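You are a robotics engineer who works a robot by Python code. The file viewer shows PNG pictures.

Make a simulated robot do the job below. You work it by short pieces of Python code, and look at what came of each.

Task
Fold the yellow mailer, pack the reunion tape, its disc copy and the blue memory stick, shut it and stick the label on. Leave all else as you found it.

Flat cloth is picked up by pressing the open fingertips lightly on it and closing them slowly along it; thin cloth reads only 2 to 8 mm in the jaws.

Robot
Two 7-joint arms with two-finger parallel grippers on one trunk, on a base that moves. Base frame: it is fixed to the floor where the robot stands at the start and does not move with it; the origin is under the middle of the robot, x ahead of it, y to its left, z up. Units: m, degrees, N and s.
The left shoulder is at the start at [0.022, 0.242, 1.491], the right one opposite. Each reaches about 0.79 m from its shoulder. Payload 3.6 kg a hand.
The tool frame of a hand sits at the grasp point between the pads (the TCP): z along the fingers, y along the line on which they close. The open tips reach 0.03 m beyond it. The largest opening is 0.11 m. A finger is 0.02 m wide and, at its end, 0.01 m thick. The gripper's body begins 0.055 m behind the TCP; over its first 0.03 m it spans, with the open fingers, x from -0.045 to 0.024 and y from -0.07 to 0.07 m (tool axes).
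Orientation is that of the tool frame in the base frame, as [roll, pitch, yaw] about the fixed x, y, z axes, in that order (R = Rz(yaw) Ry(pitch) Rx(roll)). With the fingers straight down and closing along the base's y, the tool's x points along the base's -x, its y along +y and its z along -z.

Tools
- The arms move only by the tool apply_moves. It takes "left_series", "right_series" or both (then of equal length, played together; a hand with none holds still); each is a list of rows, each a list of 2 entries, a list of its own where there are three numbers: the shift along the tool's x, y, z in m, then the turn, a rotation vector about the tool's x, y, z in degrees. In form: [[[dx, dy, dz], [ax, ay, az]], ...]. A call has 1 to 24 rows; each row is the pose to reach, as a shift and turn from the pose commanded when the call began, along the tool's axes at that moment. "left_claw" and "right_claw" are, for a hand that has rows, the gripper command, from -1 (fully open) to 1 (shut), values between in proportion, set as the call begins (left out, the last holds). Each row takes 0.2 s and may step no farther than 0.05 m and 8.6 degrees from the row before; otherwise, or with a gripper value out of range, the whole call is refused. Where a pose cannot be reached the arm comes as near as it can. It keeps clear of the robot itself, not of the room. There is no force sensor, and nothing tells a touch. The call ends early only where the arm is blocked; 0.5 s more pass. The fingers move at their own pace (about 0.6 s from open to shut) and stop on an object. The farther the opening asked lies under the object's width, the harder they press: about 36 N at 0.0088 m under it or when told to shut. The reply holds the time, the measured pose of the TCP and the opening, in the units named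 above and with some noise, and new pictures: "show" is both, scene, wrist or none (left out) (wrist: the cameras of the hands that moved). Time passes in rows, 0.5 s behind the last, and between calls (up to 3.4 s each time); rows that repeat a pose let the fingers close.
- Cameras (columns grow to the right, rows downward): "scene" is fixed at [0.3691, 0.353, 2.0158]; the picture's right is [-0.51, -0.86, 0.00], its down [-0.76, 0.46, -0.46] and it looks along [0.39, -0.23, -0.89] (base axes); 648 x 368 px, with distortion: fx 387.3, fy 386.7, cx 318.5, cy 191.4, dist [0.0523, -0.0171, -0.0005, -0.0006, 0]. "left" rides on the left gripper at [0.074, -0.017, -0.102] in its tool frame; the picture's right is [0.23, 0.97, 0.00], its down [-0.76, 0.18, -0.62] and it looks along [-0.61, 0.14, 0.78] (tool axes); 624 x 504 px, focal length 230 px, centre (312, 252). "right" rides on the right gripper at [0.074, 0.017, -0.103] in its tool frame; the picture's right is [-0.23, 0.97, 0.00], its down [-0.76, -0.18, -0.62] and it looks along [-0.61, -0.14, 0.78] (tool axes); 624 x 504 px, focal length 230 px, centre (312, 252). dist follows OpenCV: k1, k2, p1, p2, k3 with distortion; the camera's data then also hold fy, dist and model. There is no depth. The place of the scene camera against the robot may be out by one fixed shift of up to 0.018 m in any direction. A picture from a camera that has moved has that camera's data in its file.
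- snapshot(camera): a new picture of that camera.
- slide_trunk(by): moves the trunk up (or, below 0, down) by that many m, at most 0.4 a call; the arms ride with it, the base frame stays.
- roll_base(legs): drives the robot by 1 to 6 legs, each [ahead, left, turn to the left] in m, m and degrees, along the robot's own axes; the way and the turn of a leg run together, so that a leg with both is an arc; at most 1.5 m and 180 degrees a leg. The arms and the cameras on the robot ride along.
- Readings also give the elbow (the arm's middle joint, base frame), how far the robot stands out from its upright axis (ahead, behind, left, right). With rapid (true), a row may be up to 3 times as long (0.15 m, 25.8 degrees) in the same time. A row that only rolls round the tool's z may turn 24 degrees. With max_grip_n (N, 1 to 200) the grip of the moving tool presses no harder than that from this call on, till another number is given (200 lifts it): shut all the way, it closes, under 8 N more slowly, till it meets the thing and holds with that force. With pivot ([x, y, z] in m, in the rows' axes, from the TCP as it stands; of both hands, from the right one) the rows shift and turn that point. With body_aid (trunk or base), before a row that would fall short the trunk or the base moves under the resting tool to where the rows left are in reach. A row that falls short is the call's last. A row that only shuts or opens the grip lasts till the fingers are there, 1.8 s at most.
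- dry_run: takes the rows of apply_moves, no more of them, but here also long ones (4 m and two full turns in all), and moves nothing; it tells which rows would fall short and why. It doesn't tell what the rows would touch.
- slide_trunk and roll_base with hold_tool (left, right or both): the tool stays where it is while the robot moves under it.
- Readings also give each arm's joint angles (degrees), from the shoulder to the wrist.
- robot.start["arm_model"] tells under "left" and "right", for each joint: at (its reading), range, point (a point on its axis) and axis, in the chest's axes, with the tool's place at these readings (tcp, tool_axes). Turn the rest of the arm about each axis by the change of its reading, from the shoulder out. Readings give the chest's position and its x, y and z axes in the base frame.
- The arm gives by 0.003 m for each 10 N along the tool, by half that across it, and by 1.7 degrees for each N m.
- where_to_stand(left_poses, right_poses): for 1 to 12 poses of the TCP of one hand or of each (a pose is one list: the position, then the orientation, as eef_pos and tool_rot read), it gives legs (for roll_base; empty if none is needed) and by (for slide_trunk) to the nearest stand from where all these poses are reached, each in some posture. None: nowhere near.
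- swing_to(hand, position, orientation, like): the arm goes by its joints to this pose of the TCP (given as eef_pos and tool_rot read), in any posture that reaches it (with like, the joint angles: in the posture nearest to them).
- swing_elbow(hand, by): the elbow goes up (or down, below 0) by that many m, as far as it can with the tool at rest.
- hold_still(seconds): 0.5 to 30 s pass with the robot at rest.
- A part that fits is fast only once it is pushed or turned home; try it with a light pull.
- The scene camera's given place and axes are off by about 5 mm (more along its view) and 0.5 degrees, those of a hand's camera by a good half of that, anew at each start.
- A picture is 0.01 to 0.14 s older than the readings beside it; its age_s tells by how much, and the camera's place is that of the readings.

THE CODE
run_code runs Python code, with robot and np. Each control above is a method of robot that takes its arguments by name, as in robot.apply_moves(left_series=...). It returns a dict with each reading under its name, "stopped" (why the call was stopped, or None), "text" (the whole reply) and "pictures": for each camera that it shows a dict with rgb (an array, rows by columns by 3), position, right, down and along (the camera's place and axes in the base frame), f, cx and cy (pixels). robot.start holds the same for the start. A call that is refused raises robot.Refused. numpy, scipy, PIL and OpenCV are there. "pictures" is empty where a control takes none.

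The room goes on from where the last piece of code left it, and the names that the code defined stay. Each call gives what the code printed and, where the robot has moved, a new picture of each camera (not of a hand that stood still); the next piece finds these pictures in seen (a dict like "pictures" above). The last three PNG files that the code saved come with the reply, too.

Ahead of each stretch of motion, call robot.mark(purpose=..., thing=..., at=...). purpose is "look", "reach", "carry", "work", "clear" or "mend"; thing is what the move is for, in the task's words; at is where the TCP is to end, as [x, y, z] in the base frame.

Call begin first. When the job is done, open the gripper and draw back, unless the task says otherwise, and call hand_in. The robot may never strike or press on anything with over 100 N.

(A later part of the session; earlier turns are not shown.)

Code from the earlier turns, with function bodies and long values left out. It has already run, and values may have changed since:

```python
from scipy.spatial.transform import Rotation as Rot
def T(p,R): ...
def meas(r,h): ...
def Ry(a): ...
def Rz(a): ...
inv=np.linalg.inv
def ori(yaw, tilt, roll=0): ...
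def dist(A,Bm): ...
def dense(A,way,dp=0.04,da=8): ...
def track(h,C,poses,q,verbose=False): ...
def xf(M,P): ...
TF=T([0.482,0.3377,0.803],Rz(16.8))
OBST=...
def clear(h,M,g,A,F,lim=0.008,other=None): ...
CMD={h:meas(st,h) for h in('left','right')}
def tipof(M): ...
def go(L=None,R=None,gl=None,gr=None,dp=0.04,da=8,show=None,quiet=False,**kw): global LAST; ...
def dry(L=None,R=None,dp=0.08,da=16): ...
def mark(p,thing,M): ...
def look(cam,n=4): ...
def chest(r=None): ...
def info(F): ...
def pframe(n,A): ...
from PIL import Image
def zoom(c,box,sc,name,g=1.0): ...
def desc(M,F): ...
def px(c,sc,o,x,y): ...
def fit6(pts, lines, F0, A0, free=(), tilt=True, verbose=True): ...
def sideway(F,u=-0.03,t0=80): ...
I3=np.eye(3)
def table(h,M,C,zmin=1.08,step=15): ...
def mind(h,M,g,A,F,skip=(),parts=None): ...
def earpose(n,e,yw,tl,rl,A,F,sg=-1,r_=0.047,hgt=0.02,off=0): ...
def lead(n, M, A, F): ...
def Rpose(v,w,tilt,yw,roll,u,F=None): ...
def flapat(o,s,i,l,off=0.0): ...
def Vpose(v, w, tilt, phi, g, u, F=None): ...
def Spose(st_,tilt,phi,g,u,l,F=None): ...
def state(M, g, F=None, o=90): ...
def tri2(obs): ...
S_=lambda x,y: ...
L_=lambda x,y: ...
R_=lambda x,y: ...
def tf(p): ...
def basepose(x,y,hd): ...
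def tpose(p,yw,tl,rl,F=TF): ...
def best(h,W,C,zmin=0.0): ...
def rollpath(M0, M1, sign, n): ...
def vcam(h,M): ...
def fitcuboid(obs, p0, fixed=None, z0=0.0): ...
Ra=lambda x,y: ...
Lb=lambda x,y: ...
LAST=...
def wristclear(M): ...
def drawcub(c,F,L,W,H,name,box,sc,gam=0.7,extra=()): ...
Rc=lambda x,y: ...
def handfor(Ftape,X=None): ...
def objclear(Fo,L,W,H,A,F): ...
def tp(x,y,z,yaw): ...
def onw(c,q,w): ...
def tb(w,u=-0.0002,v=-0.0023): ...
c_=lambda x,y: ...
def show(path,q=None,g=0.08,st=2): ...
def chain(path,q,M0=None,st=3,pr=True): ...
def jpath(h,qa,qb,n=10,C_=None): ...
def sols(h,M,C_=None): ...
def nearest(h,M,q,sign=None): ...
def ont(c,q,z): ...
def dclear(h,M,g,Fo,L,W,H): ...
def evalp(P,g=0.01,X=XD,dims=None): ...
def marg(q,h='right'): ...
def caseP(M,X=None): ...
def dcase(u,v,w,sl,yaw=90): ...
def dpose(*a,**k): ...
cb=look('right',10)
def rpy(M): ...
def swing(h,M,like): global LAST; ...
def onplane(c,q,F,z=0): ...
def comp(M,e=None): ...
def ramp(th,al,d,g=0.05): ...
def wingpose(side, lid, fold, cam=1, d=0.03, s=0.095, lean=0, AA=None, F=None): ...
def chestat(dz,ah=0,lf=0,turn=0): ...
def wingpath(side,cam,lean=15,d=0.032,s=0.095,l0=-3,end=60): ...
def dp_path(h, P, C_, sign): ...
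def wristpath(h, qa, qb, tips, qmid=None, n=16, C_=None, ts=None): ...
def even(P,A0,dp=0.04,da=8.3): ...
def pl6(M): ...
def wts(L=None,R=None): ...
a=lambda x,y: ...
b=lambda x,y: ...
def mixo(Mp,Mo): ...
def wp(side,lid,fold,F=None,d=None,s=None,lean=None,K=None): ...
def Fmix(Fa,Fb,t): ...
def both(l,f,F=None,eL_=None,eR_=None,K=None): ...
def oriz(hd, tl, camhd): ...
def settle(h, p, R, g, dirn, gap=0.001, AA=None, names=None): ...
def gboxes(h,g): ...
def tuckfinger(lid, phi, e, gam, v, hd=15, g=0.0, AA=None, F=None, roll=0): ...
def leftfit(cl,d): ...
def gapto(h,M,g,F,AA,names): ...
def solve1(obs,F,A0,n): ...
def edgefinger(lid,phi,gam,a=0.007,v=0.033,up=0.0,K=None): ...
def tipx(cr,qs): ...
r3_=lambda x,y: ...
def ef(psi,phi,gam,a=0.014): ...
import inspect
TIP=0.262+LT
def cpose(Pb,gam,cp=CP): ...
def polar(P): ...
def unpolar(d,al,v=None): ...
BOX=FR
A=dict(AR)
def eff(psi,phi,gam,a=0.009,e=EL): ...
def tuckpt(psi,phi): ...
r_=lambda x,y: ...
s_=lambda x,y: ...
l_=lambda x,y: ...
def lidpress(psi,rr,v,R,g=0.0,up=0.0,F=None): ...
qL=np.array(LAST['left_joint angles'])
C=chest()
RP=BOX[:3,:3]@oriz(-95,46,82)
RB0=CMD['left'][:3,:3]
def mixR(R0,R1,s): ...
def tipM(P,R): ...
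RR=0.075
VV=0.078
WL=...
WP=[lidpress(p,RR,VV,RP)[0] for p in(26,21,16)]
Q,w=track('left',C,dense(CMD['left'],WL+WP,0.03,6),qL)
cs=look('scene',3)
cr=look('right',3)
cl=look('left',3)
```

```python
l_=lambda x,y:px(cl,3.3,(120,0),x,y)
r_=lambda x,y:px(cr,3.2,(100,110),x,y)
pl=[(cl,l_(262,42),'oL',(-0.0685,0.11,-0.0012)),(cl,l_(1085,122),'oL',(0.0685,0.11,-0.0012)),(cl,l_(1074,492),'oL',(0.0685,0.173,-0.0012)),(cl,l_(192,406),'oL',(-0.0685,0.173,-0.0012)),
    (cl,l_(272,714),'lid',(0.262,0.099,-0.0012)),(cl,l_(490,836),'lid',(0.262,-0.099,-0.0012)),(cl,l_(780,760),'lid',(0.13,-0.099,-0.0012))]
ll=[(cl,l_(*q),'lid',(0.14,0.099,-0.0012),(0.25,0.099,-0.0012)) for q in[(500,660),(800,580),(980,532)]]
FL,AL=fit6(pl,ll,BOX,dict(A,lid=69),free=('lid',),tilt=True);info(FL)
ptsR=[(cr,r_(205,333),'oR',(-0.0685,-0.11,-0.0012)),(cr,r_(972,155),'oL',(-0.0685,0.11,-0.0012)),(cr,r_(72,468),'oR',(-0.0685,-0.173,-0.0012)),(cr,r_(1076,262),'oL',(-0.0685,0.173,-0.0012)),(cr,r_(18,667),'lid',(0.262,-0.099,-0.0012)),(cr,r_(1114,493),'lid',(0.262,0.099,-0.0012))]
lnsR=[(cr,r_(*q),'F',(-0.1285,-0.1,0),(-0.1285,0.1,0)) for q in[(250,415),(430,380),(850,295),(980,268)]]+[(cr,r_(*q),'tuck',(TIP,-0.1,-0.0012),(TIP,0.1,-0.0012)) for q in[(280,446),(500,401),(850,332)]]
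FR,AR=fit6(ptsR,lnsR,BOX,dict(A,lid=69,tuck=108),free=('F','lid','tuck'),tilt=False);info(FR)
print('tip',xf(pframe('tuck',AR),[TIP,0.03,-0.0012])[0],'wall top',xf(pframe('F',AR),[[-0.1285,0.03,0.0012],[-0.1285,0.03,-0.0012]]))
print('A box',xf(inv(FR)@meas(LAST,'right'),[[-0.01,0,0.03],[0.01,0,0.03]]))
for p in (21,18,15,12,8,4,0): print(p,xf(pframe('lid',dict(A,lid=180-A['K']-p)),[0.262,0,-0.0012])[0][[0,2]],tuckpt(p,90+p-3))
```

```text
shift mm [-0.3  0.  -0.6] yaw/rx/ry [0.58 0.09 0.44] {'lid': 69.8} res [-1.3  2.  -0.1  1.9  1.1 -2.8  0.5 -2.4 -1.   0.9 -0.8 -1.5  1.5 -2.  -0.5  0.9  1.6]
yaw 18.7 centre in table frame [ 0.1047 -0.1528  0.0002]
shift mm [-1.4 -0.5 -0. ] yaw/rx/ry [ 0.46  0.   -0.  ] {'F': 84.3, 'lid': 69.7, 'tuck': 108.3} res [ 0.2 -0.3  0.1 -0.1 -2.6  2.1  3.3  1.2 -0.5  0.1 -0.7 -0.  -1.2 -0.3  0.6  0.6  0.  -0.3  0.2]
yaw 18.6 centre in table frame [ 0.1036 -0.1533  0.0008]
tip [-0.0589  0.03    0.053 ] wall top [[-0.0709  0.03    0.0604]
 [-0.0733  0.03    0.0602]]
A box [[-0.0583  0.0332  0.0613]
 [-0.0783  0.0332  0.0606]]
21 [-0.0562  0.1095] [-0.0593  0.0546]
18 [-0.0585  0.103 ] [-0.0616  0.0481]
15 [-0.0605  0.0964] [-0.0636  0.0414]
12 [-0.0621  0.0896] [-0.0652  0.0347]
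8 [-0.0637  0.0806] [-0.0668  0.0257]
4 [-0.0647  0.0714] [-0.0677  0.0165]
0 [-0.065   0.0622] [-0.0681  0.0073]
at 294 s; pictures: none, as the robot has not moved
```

```python
R0=CMD['right'].copy()
def sh(M,d): return T(M[:3,3]+BOX[:3,:3]@np.array(d),M[:3,:3])
Ls=[lidpress(p,RR,VV,RP)[0] for p in(14.5,13,12.7,12.5,12.3,12,11,9,6.5,4)]
Rs=[sh(R0,d) for d in[(0,0,0),(-0.001,0,0.0025),(-0.004,0,0.005),(-0.008,0,0.0055),(-0.012,0,0.006),(-0.017,0,0.007),(-0.022,0,0.011),(-0.026,0,0.018),(-0.028,0,0.027),(-0.029,0,0.036)]]
mark('work','yellow mailer: lid',Ls[-1])
r=go(L=Ls,R=Rs,dp=0.02)
cr=look('right',3);cl=look('left',3)
zoom(cr,(100,130,480,350),3.2,'r.png',0.8);zoom(cl,(120,0,480,300),3.3,'l.png',0.7)
```

```text
left tip [-0.0044  0.0754  0.0763] err mm [ 2.8 -2.6  0.8] deg 0.4 w 0.0001 q [ 51.  38. -80.  67. 135. -60. -81.] elb t 0.37 z 1.17
right tip [-0.0964  0.0335  0.0944] err mm [ 1.1  0.  -0.3] deg 0.5 w 0.0142 q [  48.   -7.  -79.   72.   76. -109.  109.] elb t -0.21 z 1.14
t 296.7 stopped None
at 297 s; pictures: scene, right, left, r.png, l.png
```

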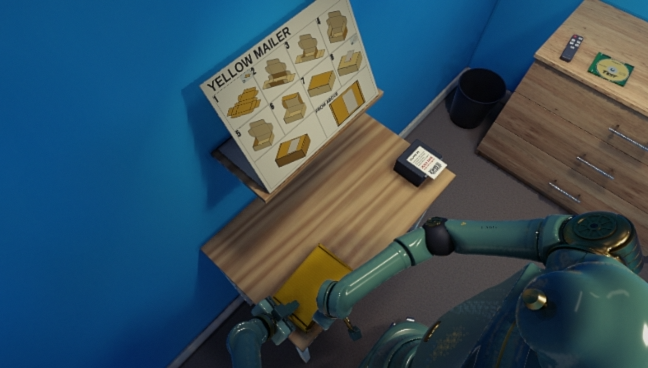

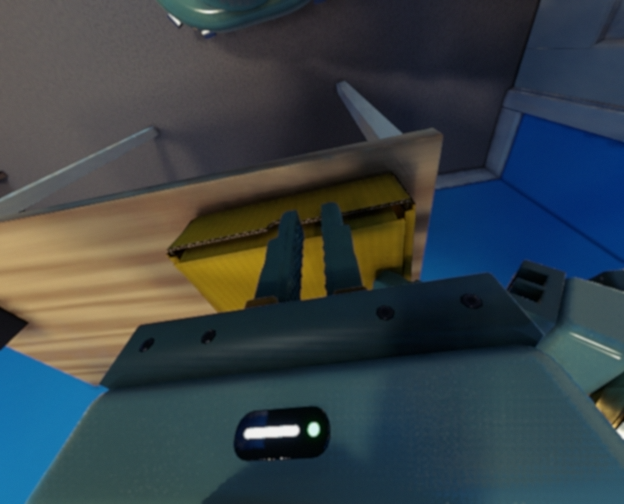

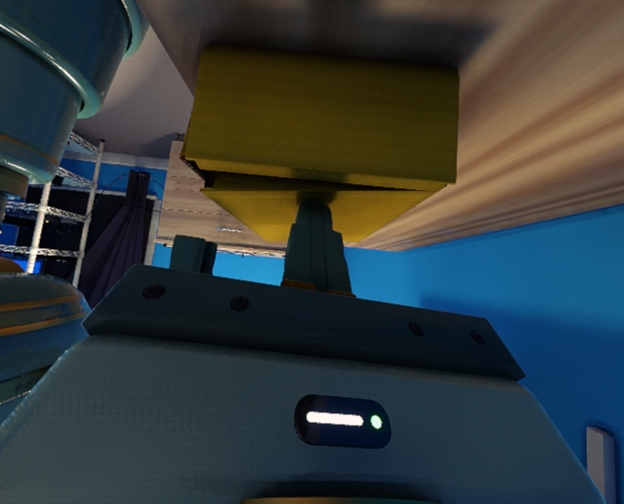

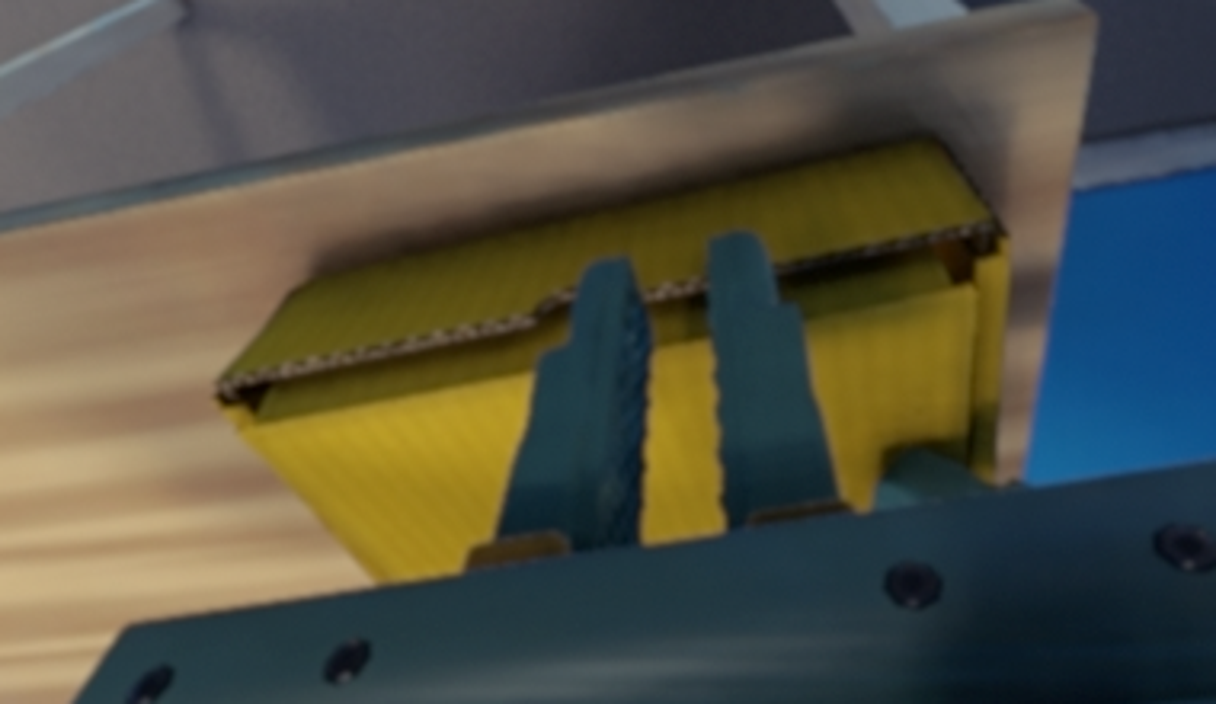

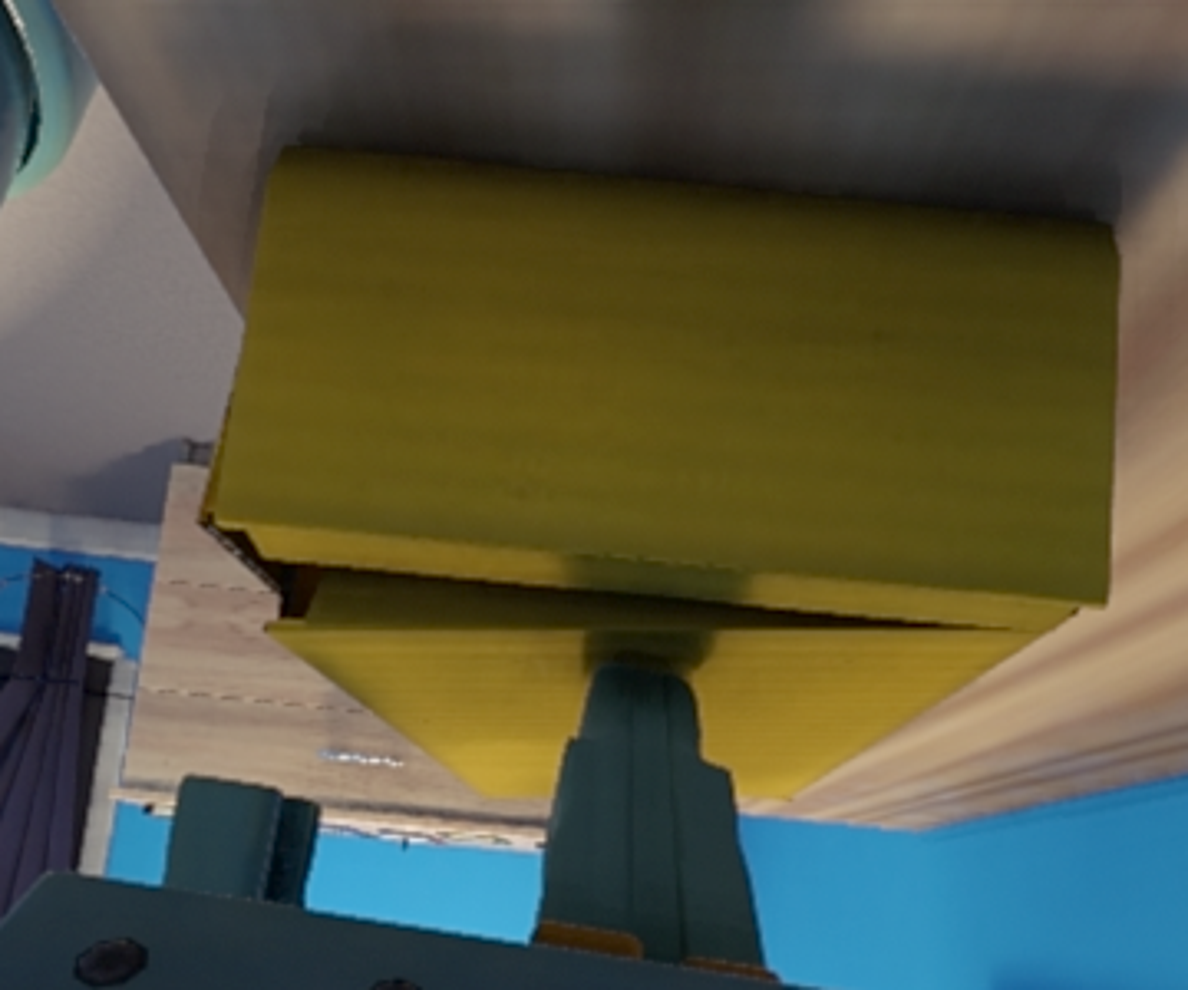

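```python
Ls=[lidpress(p,RR,VV,RP)[0] for p in(1,-2,-4.5)]
mark('work','yellow mailer: lid',Ls[-1])
r=go(L=Ls,dp=0.005)
cr=look('right',3);cl=look('left',3)
zoom(cr,(140,150,450,330),4,'r.png',0.8);zoom(cl,(150,20,500,280),3.4,'l.png',0.7)
```

```text
left tip [-0.0073  0.0756  0.0661] err mm [ 1.1 -2.4  2.3] deg 0.5 w 0.0001 q [ 50.  37. -79.  65. 135. -61. -83.] elb t 0.37 z 1.17
right tip [-0.0962  0.034   0.096 ] err mm [1.3 0.5 1.3] deg 0.6 w 0.0142 q [  48.   -7.  -79.   72.   76. -109.  109.] elb t -0.21 z 1.14
t 297.8 stopped None
at 298 s; pictures: scene, left, r.png, l.png
```

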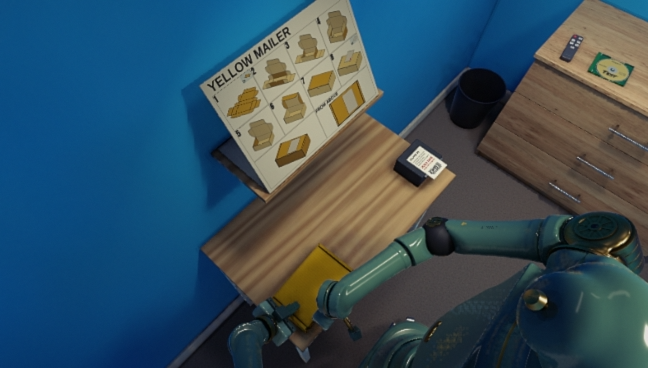

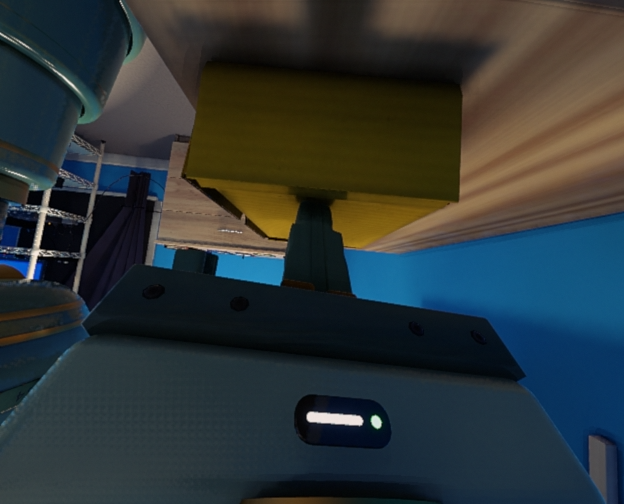

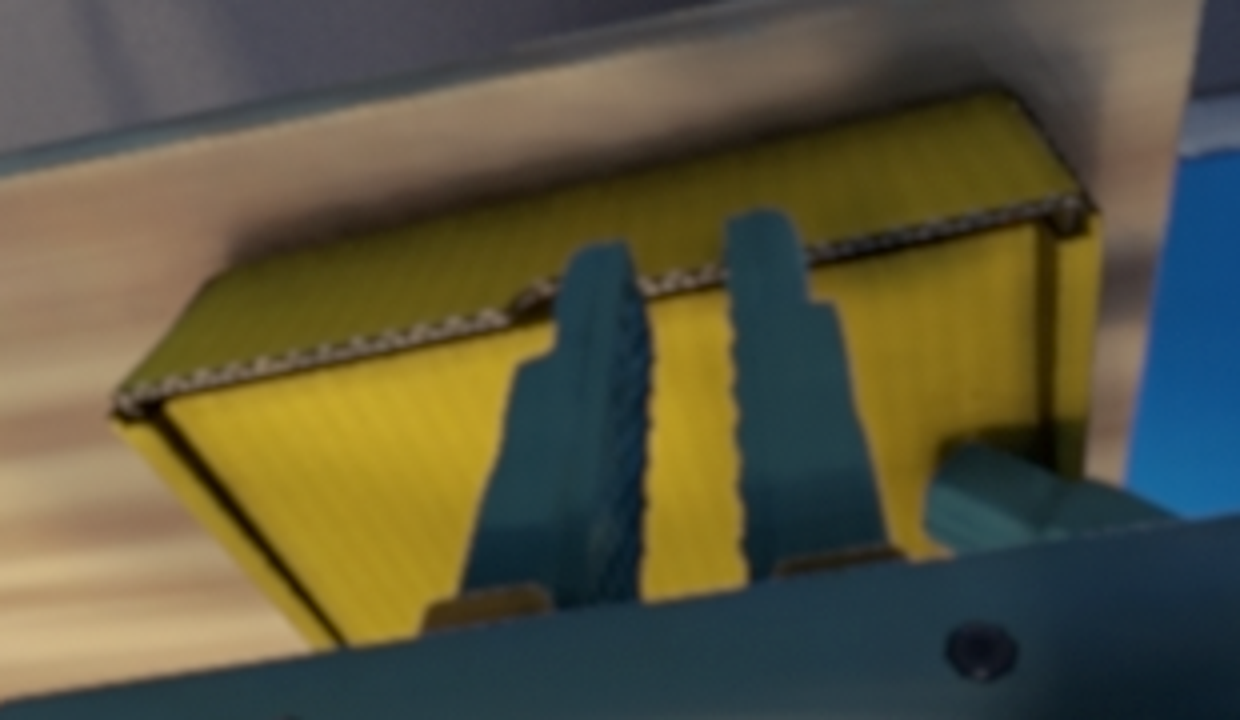

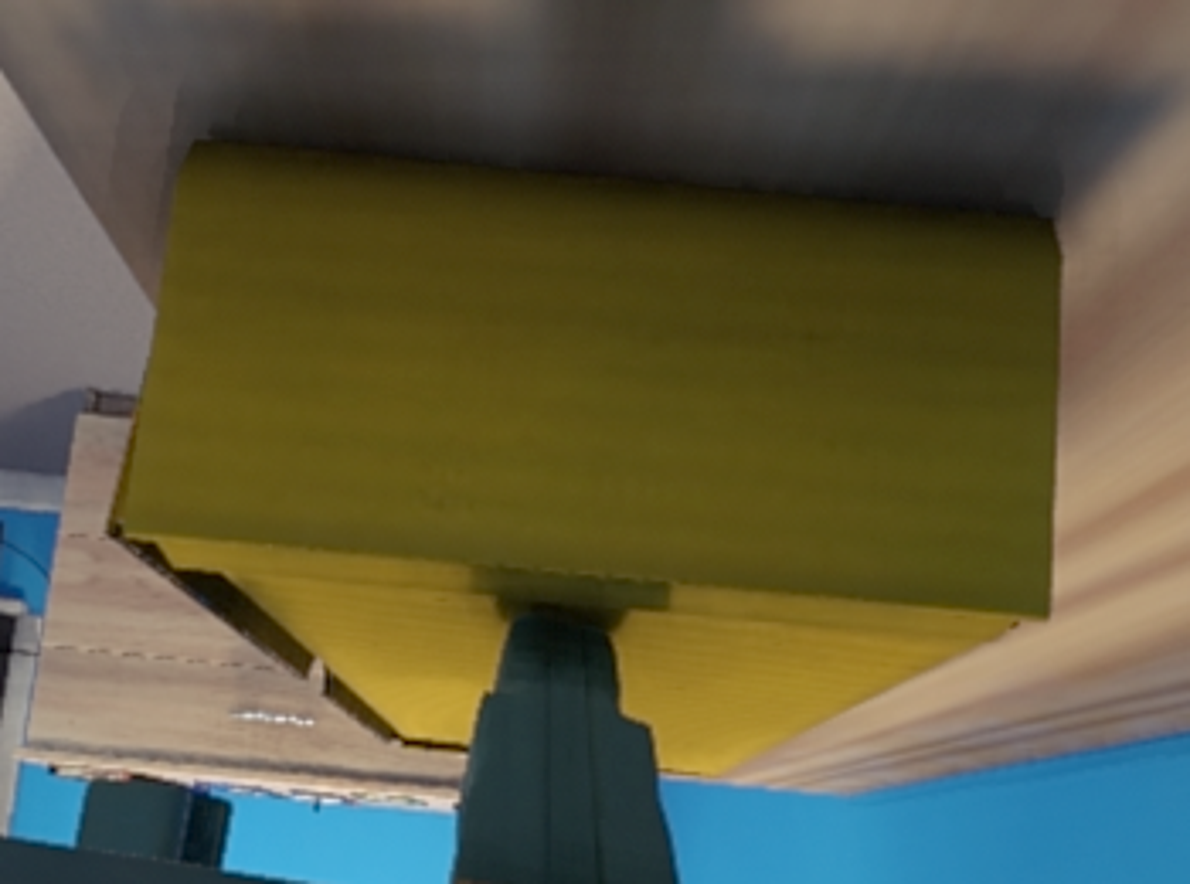

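```python
cs=look('scene',8)
print(type(cb), cb['position'] if isinstance(cb,dict) else None)
zoom(cb,(0,0,624,504),2,'b.png',0.8)
zoom(cs,(385,130,465,195),14,'s.png',0.9)
zoom(cs,(260,30,390,180),8,'s2.png',0.8)
```

```text
<class 'dict'> [ 0.5432 -0.2086  1.0159]
at 298 s; pictures: b.png, s.png, s2.png
```

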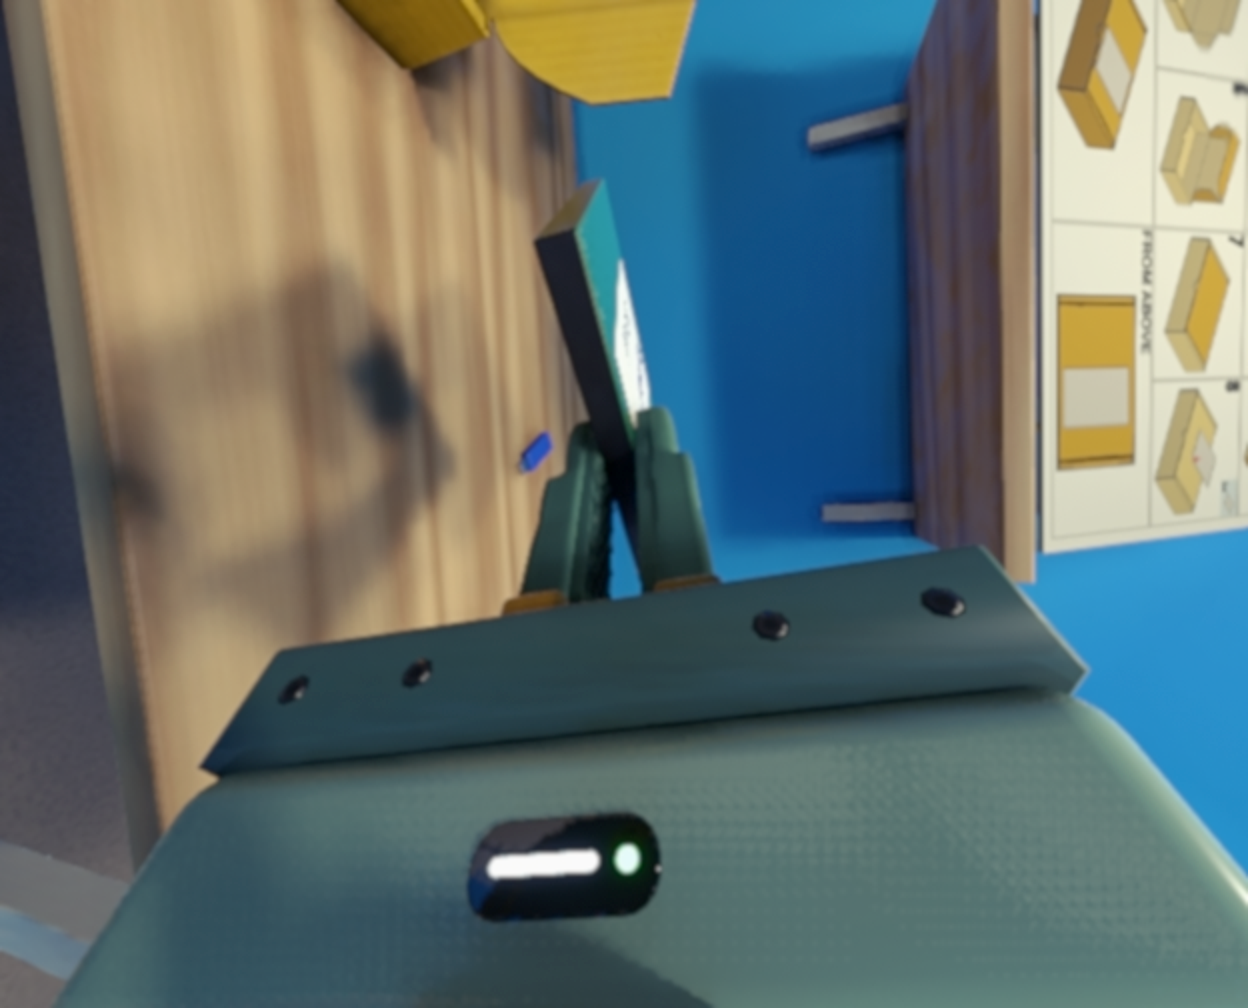

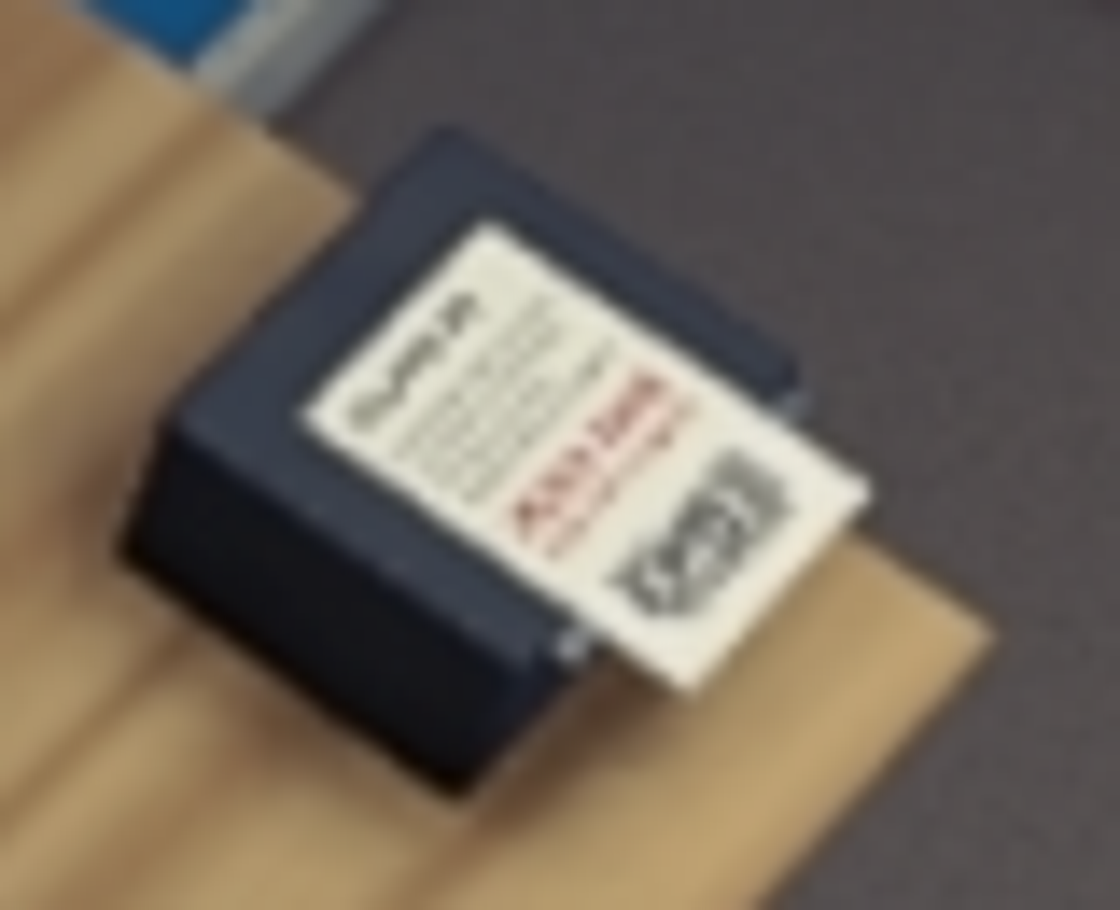

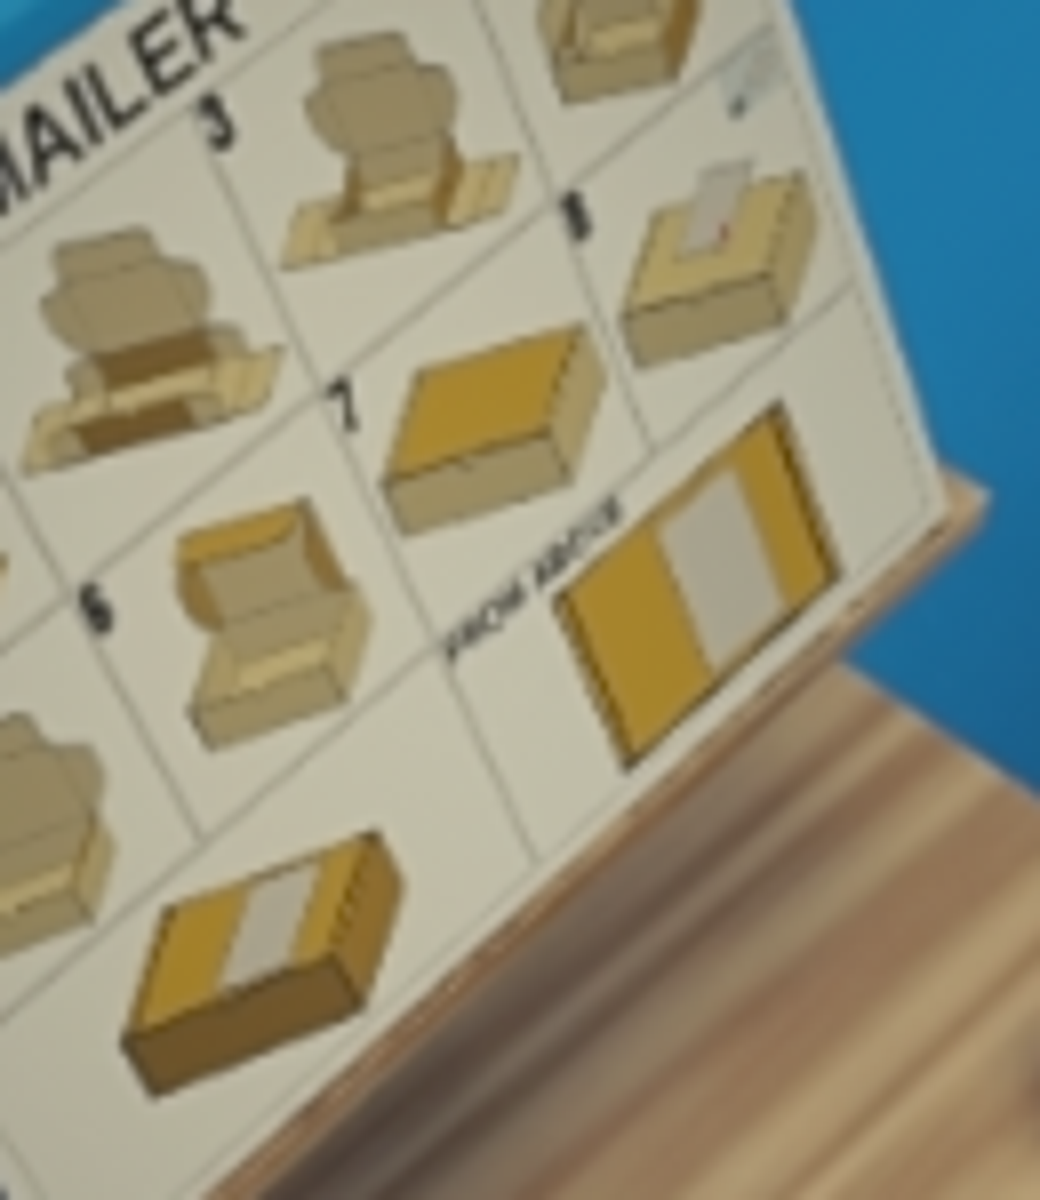

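```python
import cv2
def rect(c,quad,W=672,H=411,m=120):
    Hm=cv2.getPerspectiveTransform(np.float32(quad),np.float32([[m,m],[m+W,m],[m+W,m+H],[m,m+H]]))
    return cv2.warpPerspective(np.clip(c['rgb'],0,255).astype(np.uint8),Hm,(W+2*m,H+2*m),flags=cv2.INTER_CUBIC)
q1=[px(cs,8,(260,30),*p) for p in[(552,597),(781,400),(841,578),(627,773)]]
q2=[px(cb,2,(0,0),*p) for p in[(1136,296),(1134,464),(1057,469),(1057,295)]]
a=rect(cs,q1);b=rect(cb,q2)
Image.fromarray(np.vstack([a,b])).save('b.png')
for im in(a,b):
    bl=im[:,:,2].astype(float);pr=bl[250:400].mean(0);rd=im[250:400,:,0].astype(float).mean(0)
    th=(pr[250:350].mean()+pr[480:560].mean())/2
    xs=[i for i in range(200,720) if (pr[i]-th)*(pr[i+1]-th)<0];print('label x',xs,'dark',np.argmin(rd[90:135])+90,np.argmin(rd[775:820])+775)
    pc=bl[:,460:590].mean(1);rc=im[:,250:350,0].astype(float).mean(1);ys=[i for i in range(100,560) if (pc[i]-th)*(pc[i+1]-th)<0];print('label y',ys,np.argmin(rc[100:150])+100,np.argmin(rc[505:550])+505)
```

```text
label x [399, 628] dark 134 775
label y [121, 153, 499, 529] 131 520
label x [401, 631] dark 126 775
label y [123, 150, 501, 528] 134 522
at 298 s; pictures: b.png
```

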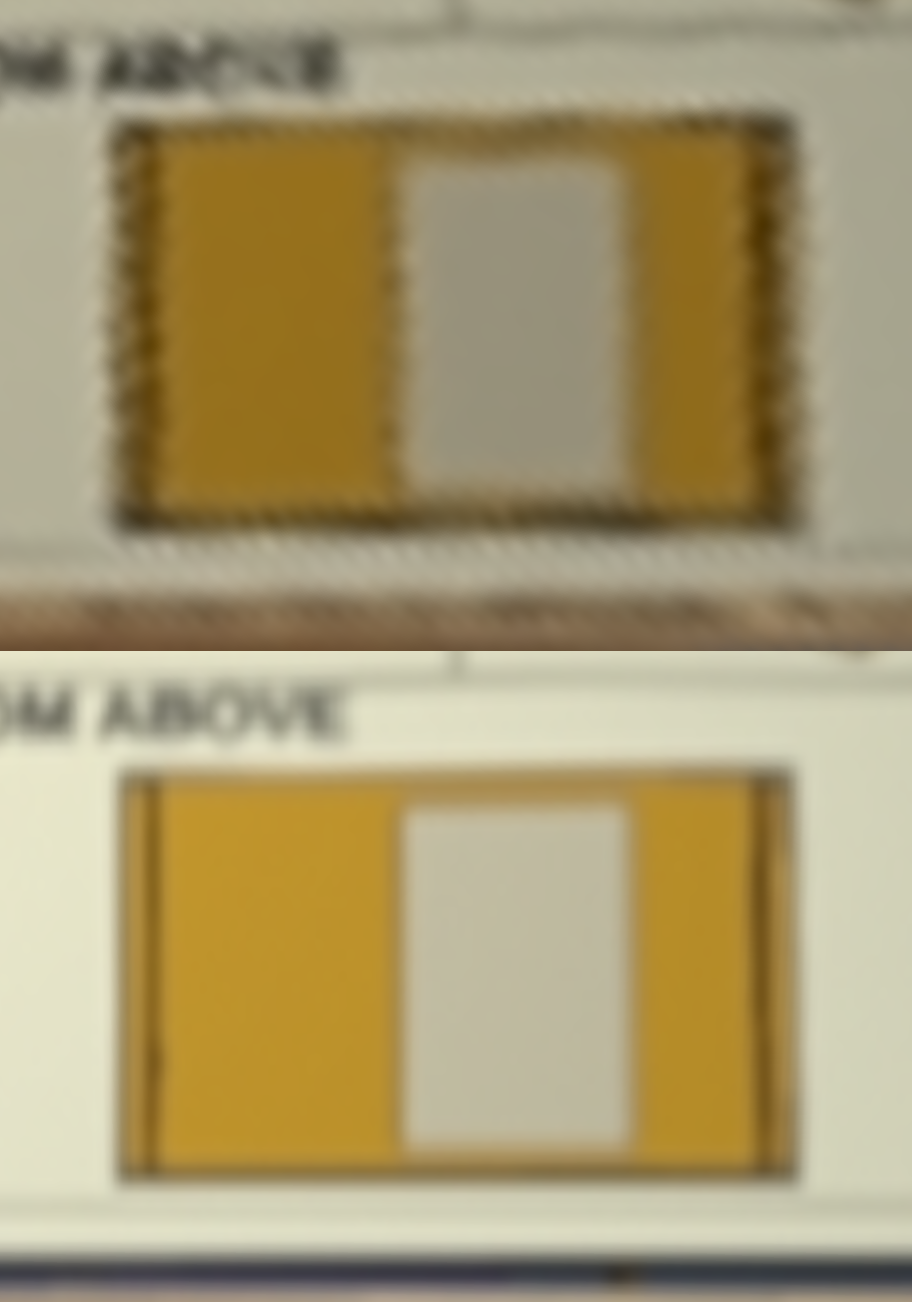

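```python
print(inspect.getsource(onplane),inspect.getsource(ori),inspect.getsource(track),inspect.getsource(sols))
Ti=inv(TF)
LP=np.array([xf(Ti,onplane(cs,px(cs,14,(385,130),*p),TF@T([0,0,0.071],I3)))[0] for p in[(300,415),(488,220),(876,493),(690,697)]]);print(LP.round(4),LP.mean(0))
print(np.degrees(np.arctan2(*(LP[0]+LP[1]-LP[2]-LP[3])[[1,0]])),np.degrees(np.arctan2(*(LP[0]+LP[3]-LP[1]-LP[2])[[1,0]]))-90)
print(OBST)
print({k:LAST[k] for k in LAST if k not in('pictures','text')})
print(robot.start['arm_model']['right']['range'])
```

```text
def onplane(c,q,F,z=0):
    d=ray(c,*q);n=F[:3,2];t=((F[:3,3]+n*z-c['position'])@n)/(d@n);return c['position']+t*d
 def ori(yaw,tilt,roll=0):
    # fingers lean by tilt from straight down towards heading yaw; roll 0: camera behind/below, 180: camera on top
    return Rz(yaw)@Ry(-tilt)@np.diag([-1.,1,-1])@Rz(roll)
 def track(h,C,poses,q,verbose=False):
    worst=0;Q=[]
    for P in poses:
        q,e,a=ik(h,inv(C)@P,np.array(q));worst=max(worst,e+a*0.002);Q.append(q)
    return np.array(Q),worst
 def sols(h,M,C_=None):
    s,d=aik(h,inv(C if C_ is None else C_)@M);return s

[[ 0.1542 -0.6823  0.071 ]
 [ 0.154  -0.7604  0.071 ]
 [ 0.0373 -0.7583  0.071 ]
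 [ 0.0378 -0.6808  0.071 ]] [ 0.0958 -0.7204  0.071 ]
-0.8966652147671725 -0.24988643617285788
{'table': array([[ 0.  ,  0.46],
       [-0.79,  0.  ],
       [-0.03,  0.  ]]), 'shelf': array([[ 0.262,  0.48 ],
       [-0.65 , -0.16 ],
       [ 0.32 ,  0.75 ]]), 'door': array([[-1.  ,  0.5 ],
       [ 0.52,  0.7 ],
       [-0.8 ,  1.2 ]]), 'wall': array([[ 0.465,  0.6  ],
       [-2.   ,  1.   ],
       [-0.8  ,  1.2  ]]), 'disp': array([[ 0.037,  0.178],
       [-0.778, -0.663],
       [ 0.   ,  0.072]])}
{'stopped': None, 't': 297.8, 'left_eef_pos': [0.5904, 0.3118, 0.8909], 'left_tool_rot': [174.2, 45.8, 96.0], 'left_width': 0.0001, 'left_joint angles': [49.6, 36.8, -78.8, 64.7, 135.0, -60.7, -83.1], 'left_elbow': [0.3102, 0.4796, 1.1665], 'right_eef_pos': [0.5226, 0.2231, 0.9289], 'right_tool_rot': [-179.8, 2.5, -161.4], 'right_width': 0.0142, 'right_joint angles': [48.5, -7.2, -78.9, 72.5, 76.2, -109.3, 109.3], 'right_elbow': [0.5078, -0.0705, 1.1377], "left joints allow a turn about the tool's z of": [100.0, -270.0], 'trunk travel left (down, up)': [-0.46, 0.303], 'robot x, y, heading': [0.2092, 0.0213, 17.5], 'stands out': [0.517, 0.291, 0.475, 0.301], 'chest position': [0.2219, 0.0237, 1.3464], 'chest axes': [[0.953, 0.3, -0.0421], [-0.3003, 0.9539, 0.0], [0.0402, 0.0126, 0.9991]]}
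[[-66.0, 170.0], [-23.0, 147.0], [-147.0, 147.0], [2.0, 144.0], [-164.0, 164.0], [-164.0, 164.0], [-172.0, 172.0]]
at 298 s; pictures: none, as the robot has not moved
```

```python
qR=np.array(LAST['right_joint angles']);C=chest()
LAB=TF@T([0.0958+0.003,-0.7204-0.003,0.071],Rz(-0.5));LL=0.116;LW=0.077
def labgrasp(th,roll,depth=0.018,lat=0.0):
    # tool pose in the label's frame: tips 'depth' past the front edge
    R=ori(th,90,roll);return T(np.array([-LL/2+depth,lat,0])-R[:,2]*0.03,R)
def labplace(slant,up=0.0,du=0.0,dv=0.0):
    # label's far edge on the lid, near edge raised
    far=np.array([0.001+du+LL/2,-0.0192+dv,0.0635+up]);R=Ry(slant);return BOX@T(far-R@np.array([LL/2,0,0]),R)
for roll in(-90,90):
  for th in(0,15,30,45):
    G=labgrasp(th,roll);Mg=LAB@G;Mp=labplace(8)@G
    pre=T(Mg[:3,3]-Mg[:3,2]*0.06,Mg[:3,:3])
    P=dense(CMD['right'],[pre,Mg],0.03,6);Q,w=track('right',C,P,qR);P2=dense(Mg,[T(Mg[:3,3]+[0,0,0.04],Mg[:3,:3]),T(Mp[:3,3]+[0,0,0.03],Mp[:3,:3]),Mp],0.03,6);Q2,w2=track('right',C,P2,Q[-1])
    print(roll,th,'xaxis',(Ti@Mg)[:3,0].round(2),round(w,4),Q[-1].round(),round(w2,4),Q2[-1].round())
    print('   ',robot.where_to_stand(right_poses=[list(M[:3,3])+list(Rot.from_matrix(M[:3,:3]).as_euler('xyz',degrees=True)) for M in(Mg,Mp)])['text'][:200])
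```

```text
-90 0 xaxis [-0.01 -1.   -0.  ] 0.0 [  45.   46. -145.   56.  -18. -110.  130.] 0.0 [  42.   -9. -125.   60.    7. -113.   76.]
    legs: []
by: -0.1
-90 15 xaxis [ 0.25 -0.97 -0.  ] 0.0 [  37.   44. -141.   37.  -35. -108.  142.] 0.0 [  46.    0. -127.   70.   -9. -100.   73.]
    legs: [[0.0, -0.075, 0.0]]
by: -0.1
-90 30 xaxis [ 0.49 -0.87 -0.  ] 0.021 [  28.   40. -133.   11.  -50. -108.  160.] 0.117 [  26.  -18. -140.    4.  -40.  -82.  108.]
    legs: []
by: -0.2
-90 45 xaxis [ 0.7  -0.71 -0.  ] 0.0607 [  30.   43. -121.   11.  -74. -111.  164.] 0.0371 [  50.   13. -126.   72.  -55.  -68.   79.]
    legs: [[0.0, -0.075, 0.0]]
by: -0.2
90 0 xaxis [ 0.01  1.   -0.  ] 0.0001 [ -6.  17.  27.  56. -47.  56. 119.] 0.0001 [ -6. -20. -30.  60.  35.  48.  18.]
    legs: []
by: -0.1
90 15 xaxis [-0.25  0.97 -0.  ] 0.0 [  1.  37. -11.  36. -20.  75. 105.] 0.0001 [-11. -20. -17.  70.  -7.  24.  64.]
    legs: [[0.0, -0.075, 0.0]]
by: -0.1
90 30 xaxis [-0.49  0.87 -0.  ] 0.0211 [ 20.  41. -58.  11.  -5. 100.  97.] 0.0051 [ -1.   3. -41.  74.  32.  20.  54.]
    legs: []
by: -0.2
90 45 xaxis [-0.7   0.71 -0.  ] 0.0608 [  20.   38.   10.   11.  161. -109.   -7.] 0.1017 [ 27. -14.  17.   4. 139. -81. -49.]
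    legs: [[0.0, -0.075, 0.0]]
by: -0.2
at 298 s; pictures: scene
```

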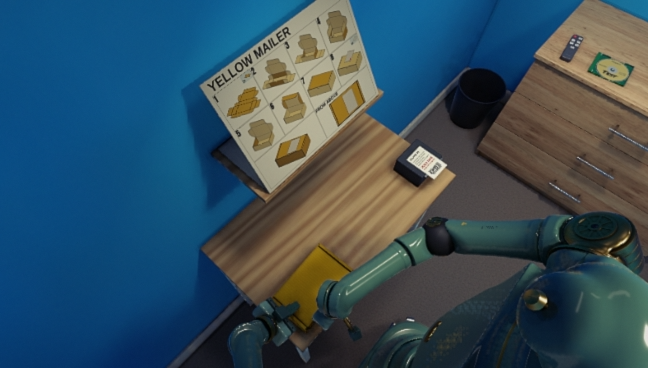

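```python
for th in(0,10,18):
    G=labgrasp(th,-90);Mg=LAB@G;Mp=labplace(8)@G
    pre=T(Mg[:3,3]-Mg[:3,2]*0.06,Mg[:3,:3])
    print('th',th);dry(R=[pre,Mg]);dry(R=[pre,Mg,T(Mg[:3,3]+[0,0,0.04],Mg[:3,:3]),T(Mp[:3,3]+[0,0,0.03],Mp[:3,:3]),Mp,T(Mp[:3,3]-Mp[:3,2]*0.035,Mp[:3,:3])],dp=0.12,da=24)
print(xf(Ti,C[:3,3]))
```

```text
th 0
9 rows: every row is in reach
15 rows: every row is in reach
th 10
9 rows: every row is in reach
15 rows: every row is in reach
th 18
10 rows: every row is in reach
15 rows: every row is in reach
[[-0.3398 -0.2254  0.5434]]
at 298 s; pictures: scene
```

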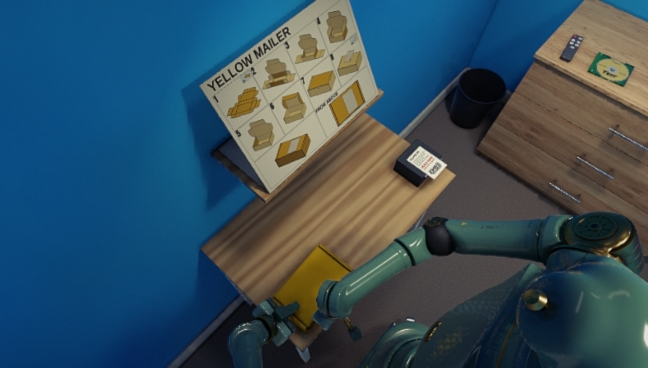

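```python
G=labgrasp(0,-90);Mg=LAB@G
Rpre=LAB[:3,:3]@ori(0,72,-90);Ppre=xf(LAB,[-LL/2-0.04,0,0.04])[0]
P0=tipof(CMD['right']);R0=CMD['right'][:3,:3];P1=xf(TF,[-0.03,-0.42,0.17])[0]
n=16;WRr=[]
for s in np.linspace(0,1,n+1)[1:]:
    e=s*s*(3-2*s)*0.35+0.65*s
    p=(1-e)**2*P0+2*e*(1-e)*P1+e*e*Ppre;R=mixR(R0,Rpre,e);WRr.append(T(p-R[:,2]*0.03,R))
L0=CMD['left'].copy()
WLl=[sh(L0,(0,0,0.02*min(1,(i+1)/7))) for i in range(n)]
AC=dict(A,lid=90,tuck=88)
print([dist(a,b) for a,b in zip([CMD['right']]+WRr,WRr)][5:10])
for M in WRr[::3]+[WRr[-1]]: print(desc(M,TF)[:45],clear('right',M,0.04,AC,BOX,other=('left',WLl[-1],0)))
dry(L=WLl,R=WRr)
mark('reach','label',WRr[-1])
r=go(L=WLl,R=WRr,gr=0.04,dp=0.049,da=8.5)
cr=look('right',4);cl=look('left',3);cs=look('scene',3)
zoom(cl,(150,20,500,280),3.4,'l.png',0.7);zoom(cr,(0,0,624,504),2,'r.png',0.8)
```

```text
[(np.float64(0.04156921164208467), np.float64(7.564341386745026)), (np.float64(0.042978929398663726), np.float64(7.785351709001223)), (np.float64(0.04387455332104107), np.float64(7.895856870129346)), (np.float64(0.04423887626210151), np.float64(7.895856870129338)), (np.float64(0.04404249004711999), np.float64(7.785351709001227))]
tip [ 0.003 -0.149  0.101] tilt 5 head -22 xa []
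tip [-0.007 -0.252  0.121] tilt 18 head -31 x []
tip [-0.013 -0.377  0.134] tilt 34 head -26 x []
tip [-0.013 -0.509  0.136] tilt 50 head -18 x []
tip [-0.007 -0.629  0.126] tilt 63 head -9 xa []
tip [ 0.001 -0.723  0.111] tilt 72 head -1 xa []
tip [ 0.001 -0.723  0.111] tilt 72 head -1 xa []
16 rows: every row is in reach
left tip [-0.0058  0.0761  0.0823] err mm [ 2.5 -1.9 -1.5] deg 0.2 w 0.0001 q [ 52.  39. -82.  69. 135. -59. -81.] elb t 0.38 z 1.18
right tip [-0.1165 -0.5669  0.1145] err mm [-0.  -0.3  0.6] deg 0.5 w 0.0405 q [  46.   77. -123.   93.  -54.  -75.   95.] elb t -0.58 z 1.27
t 301.5 stopped None
at 301 s; pictures: scene, right, left, l.png, r.png
```

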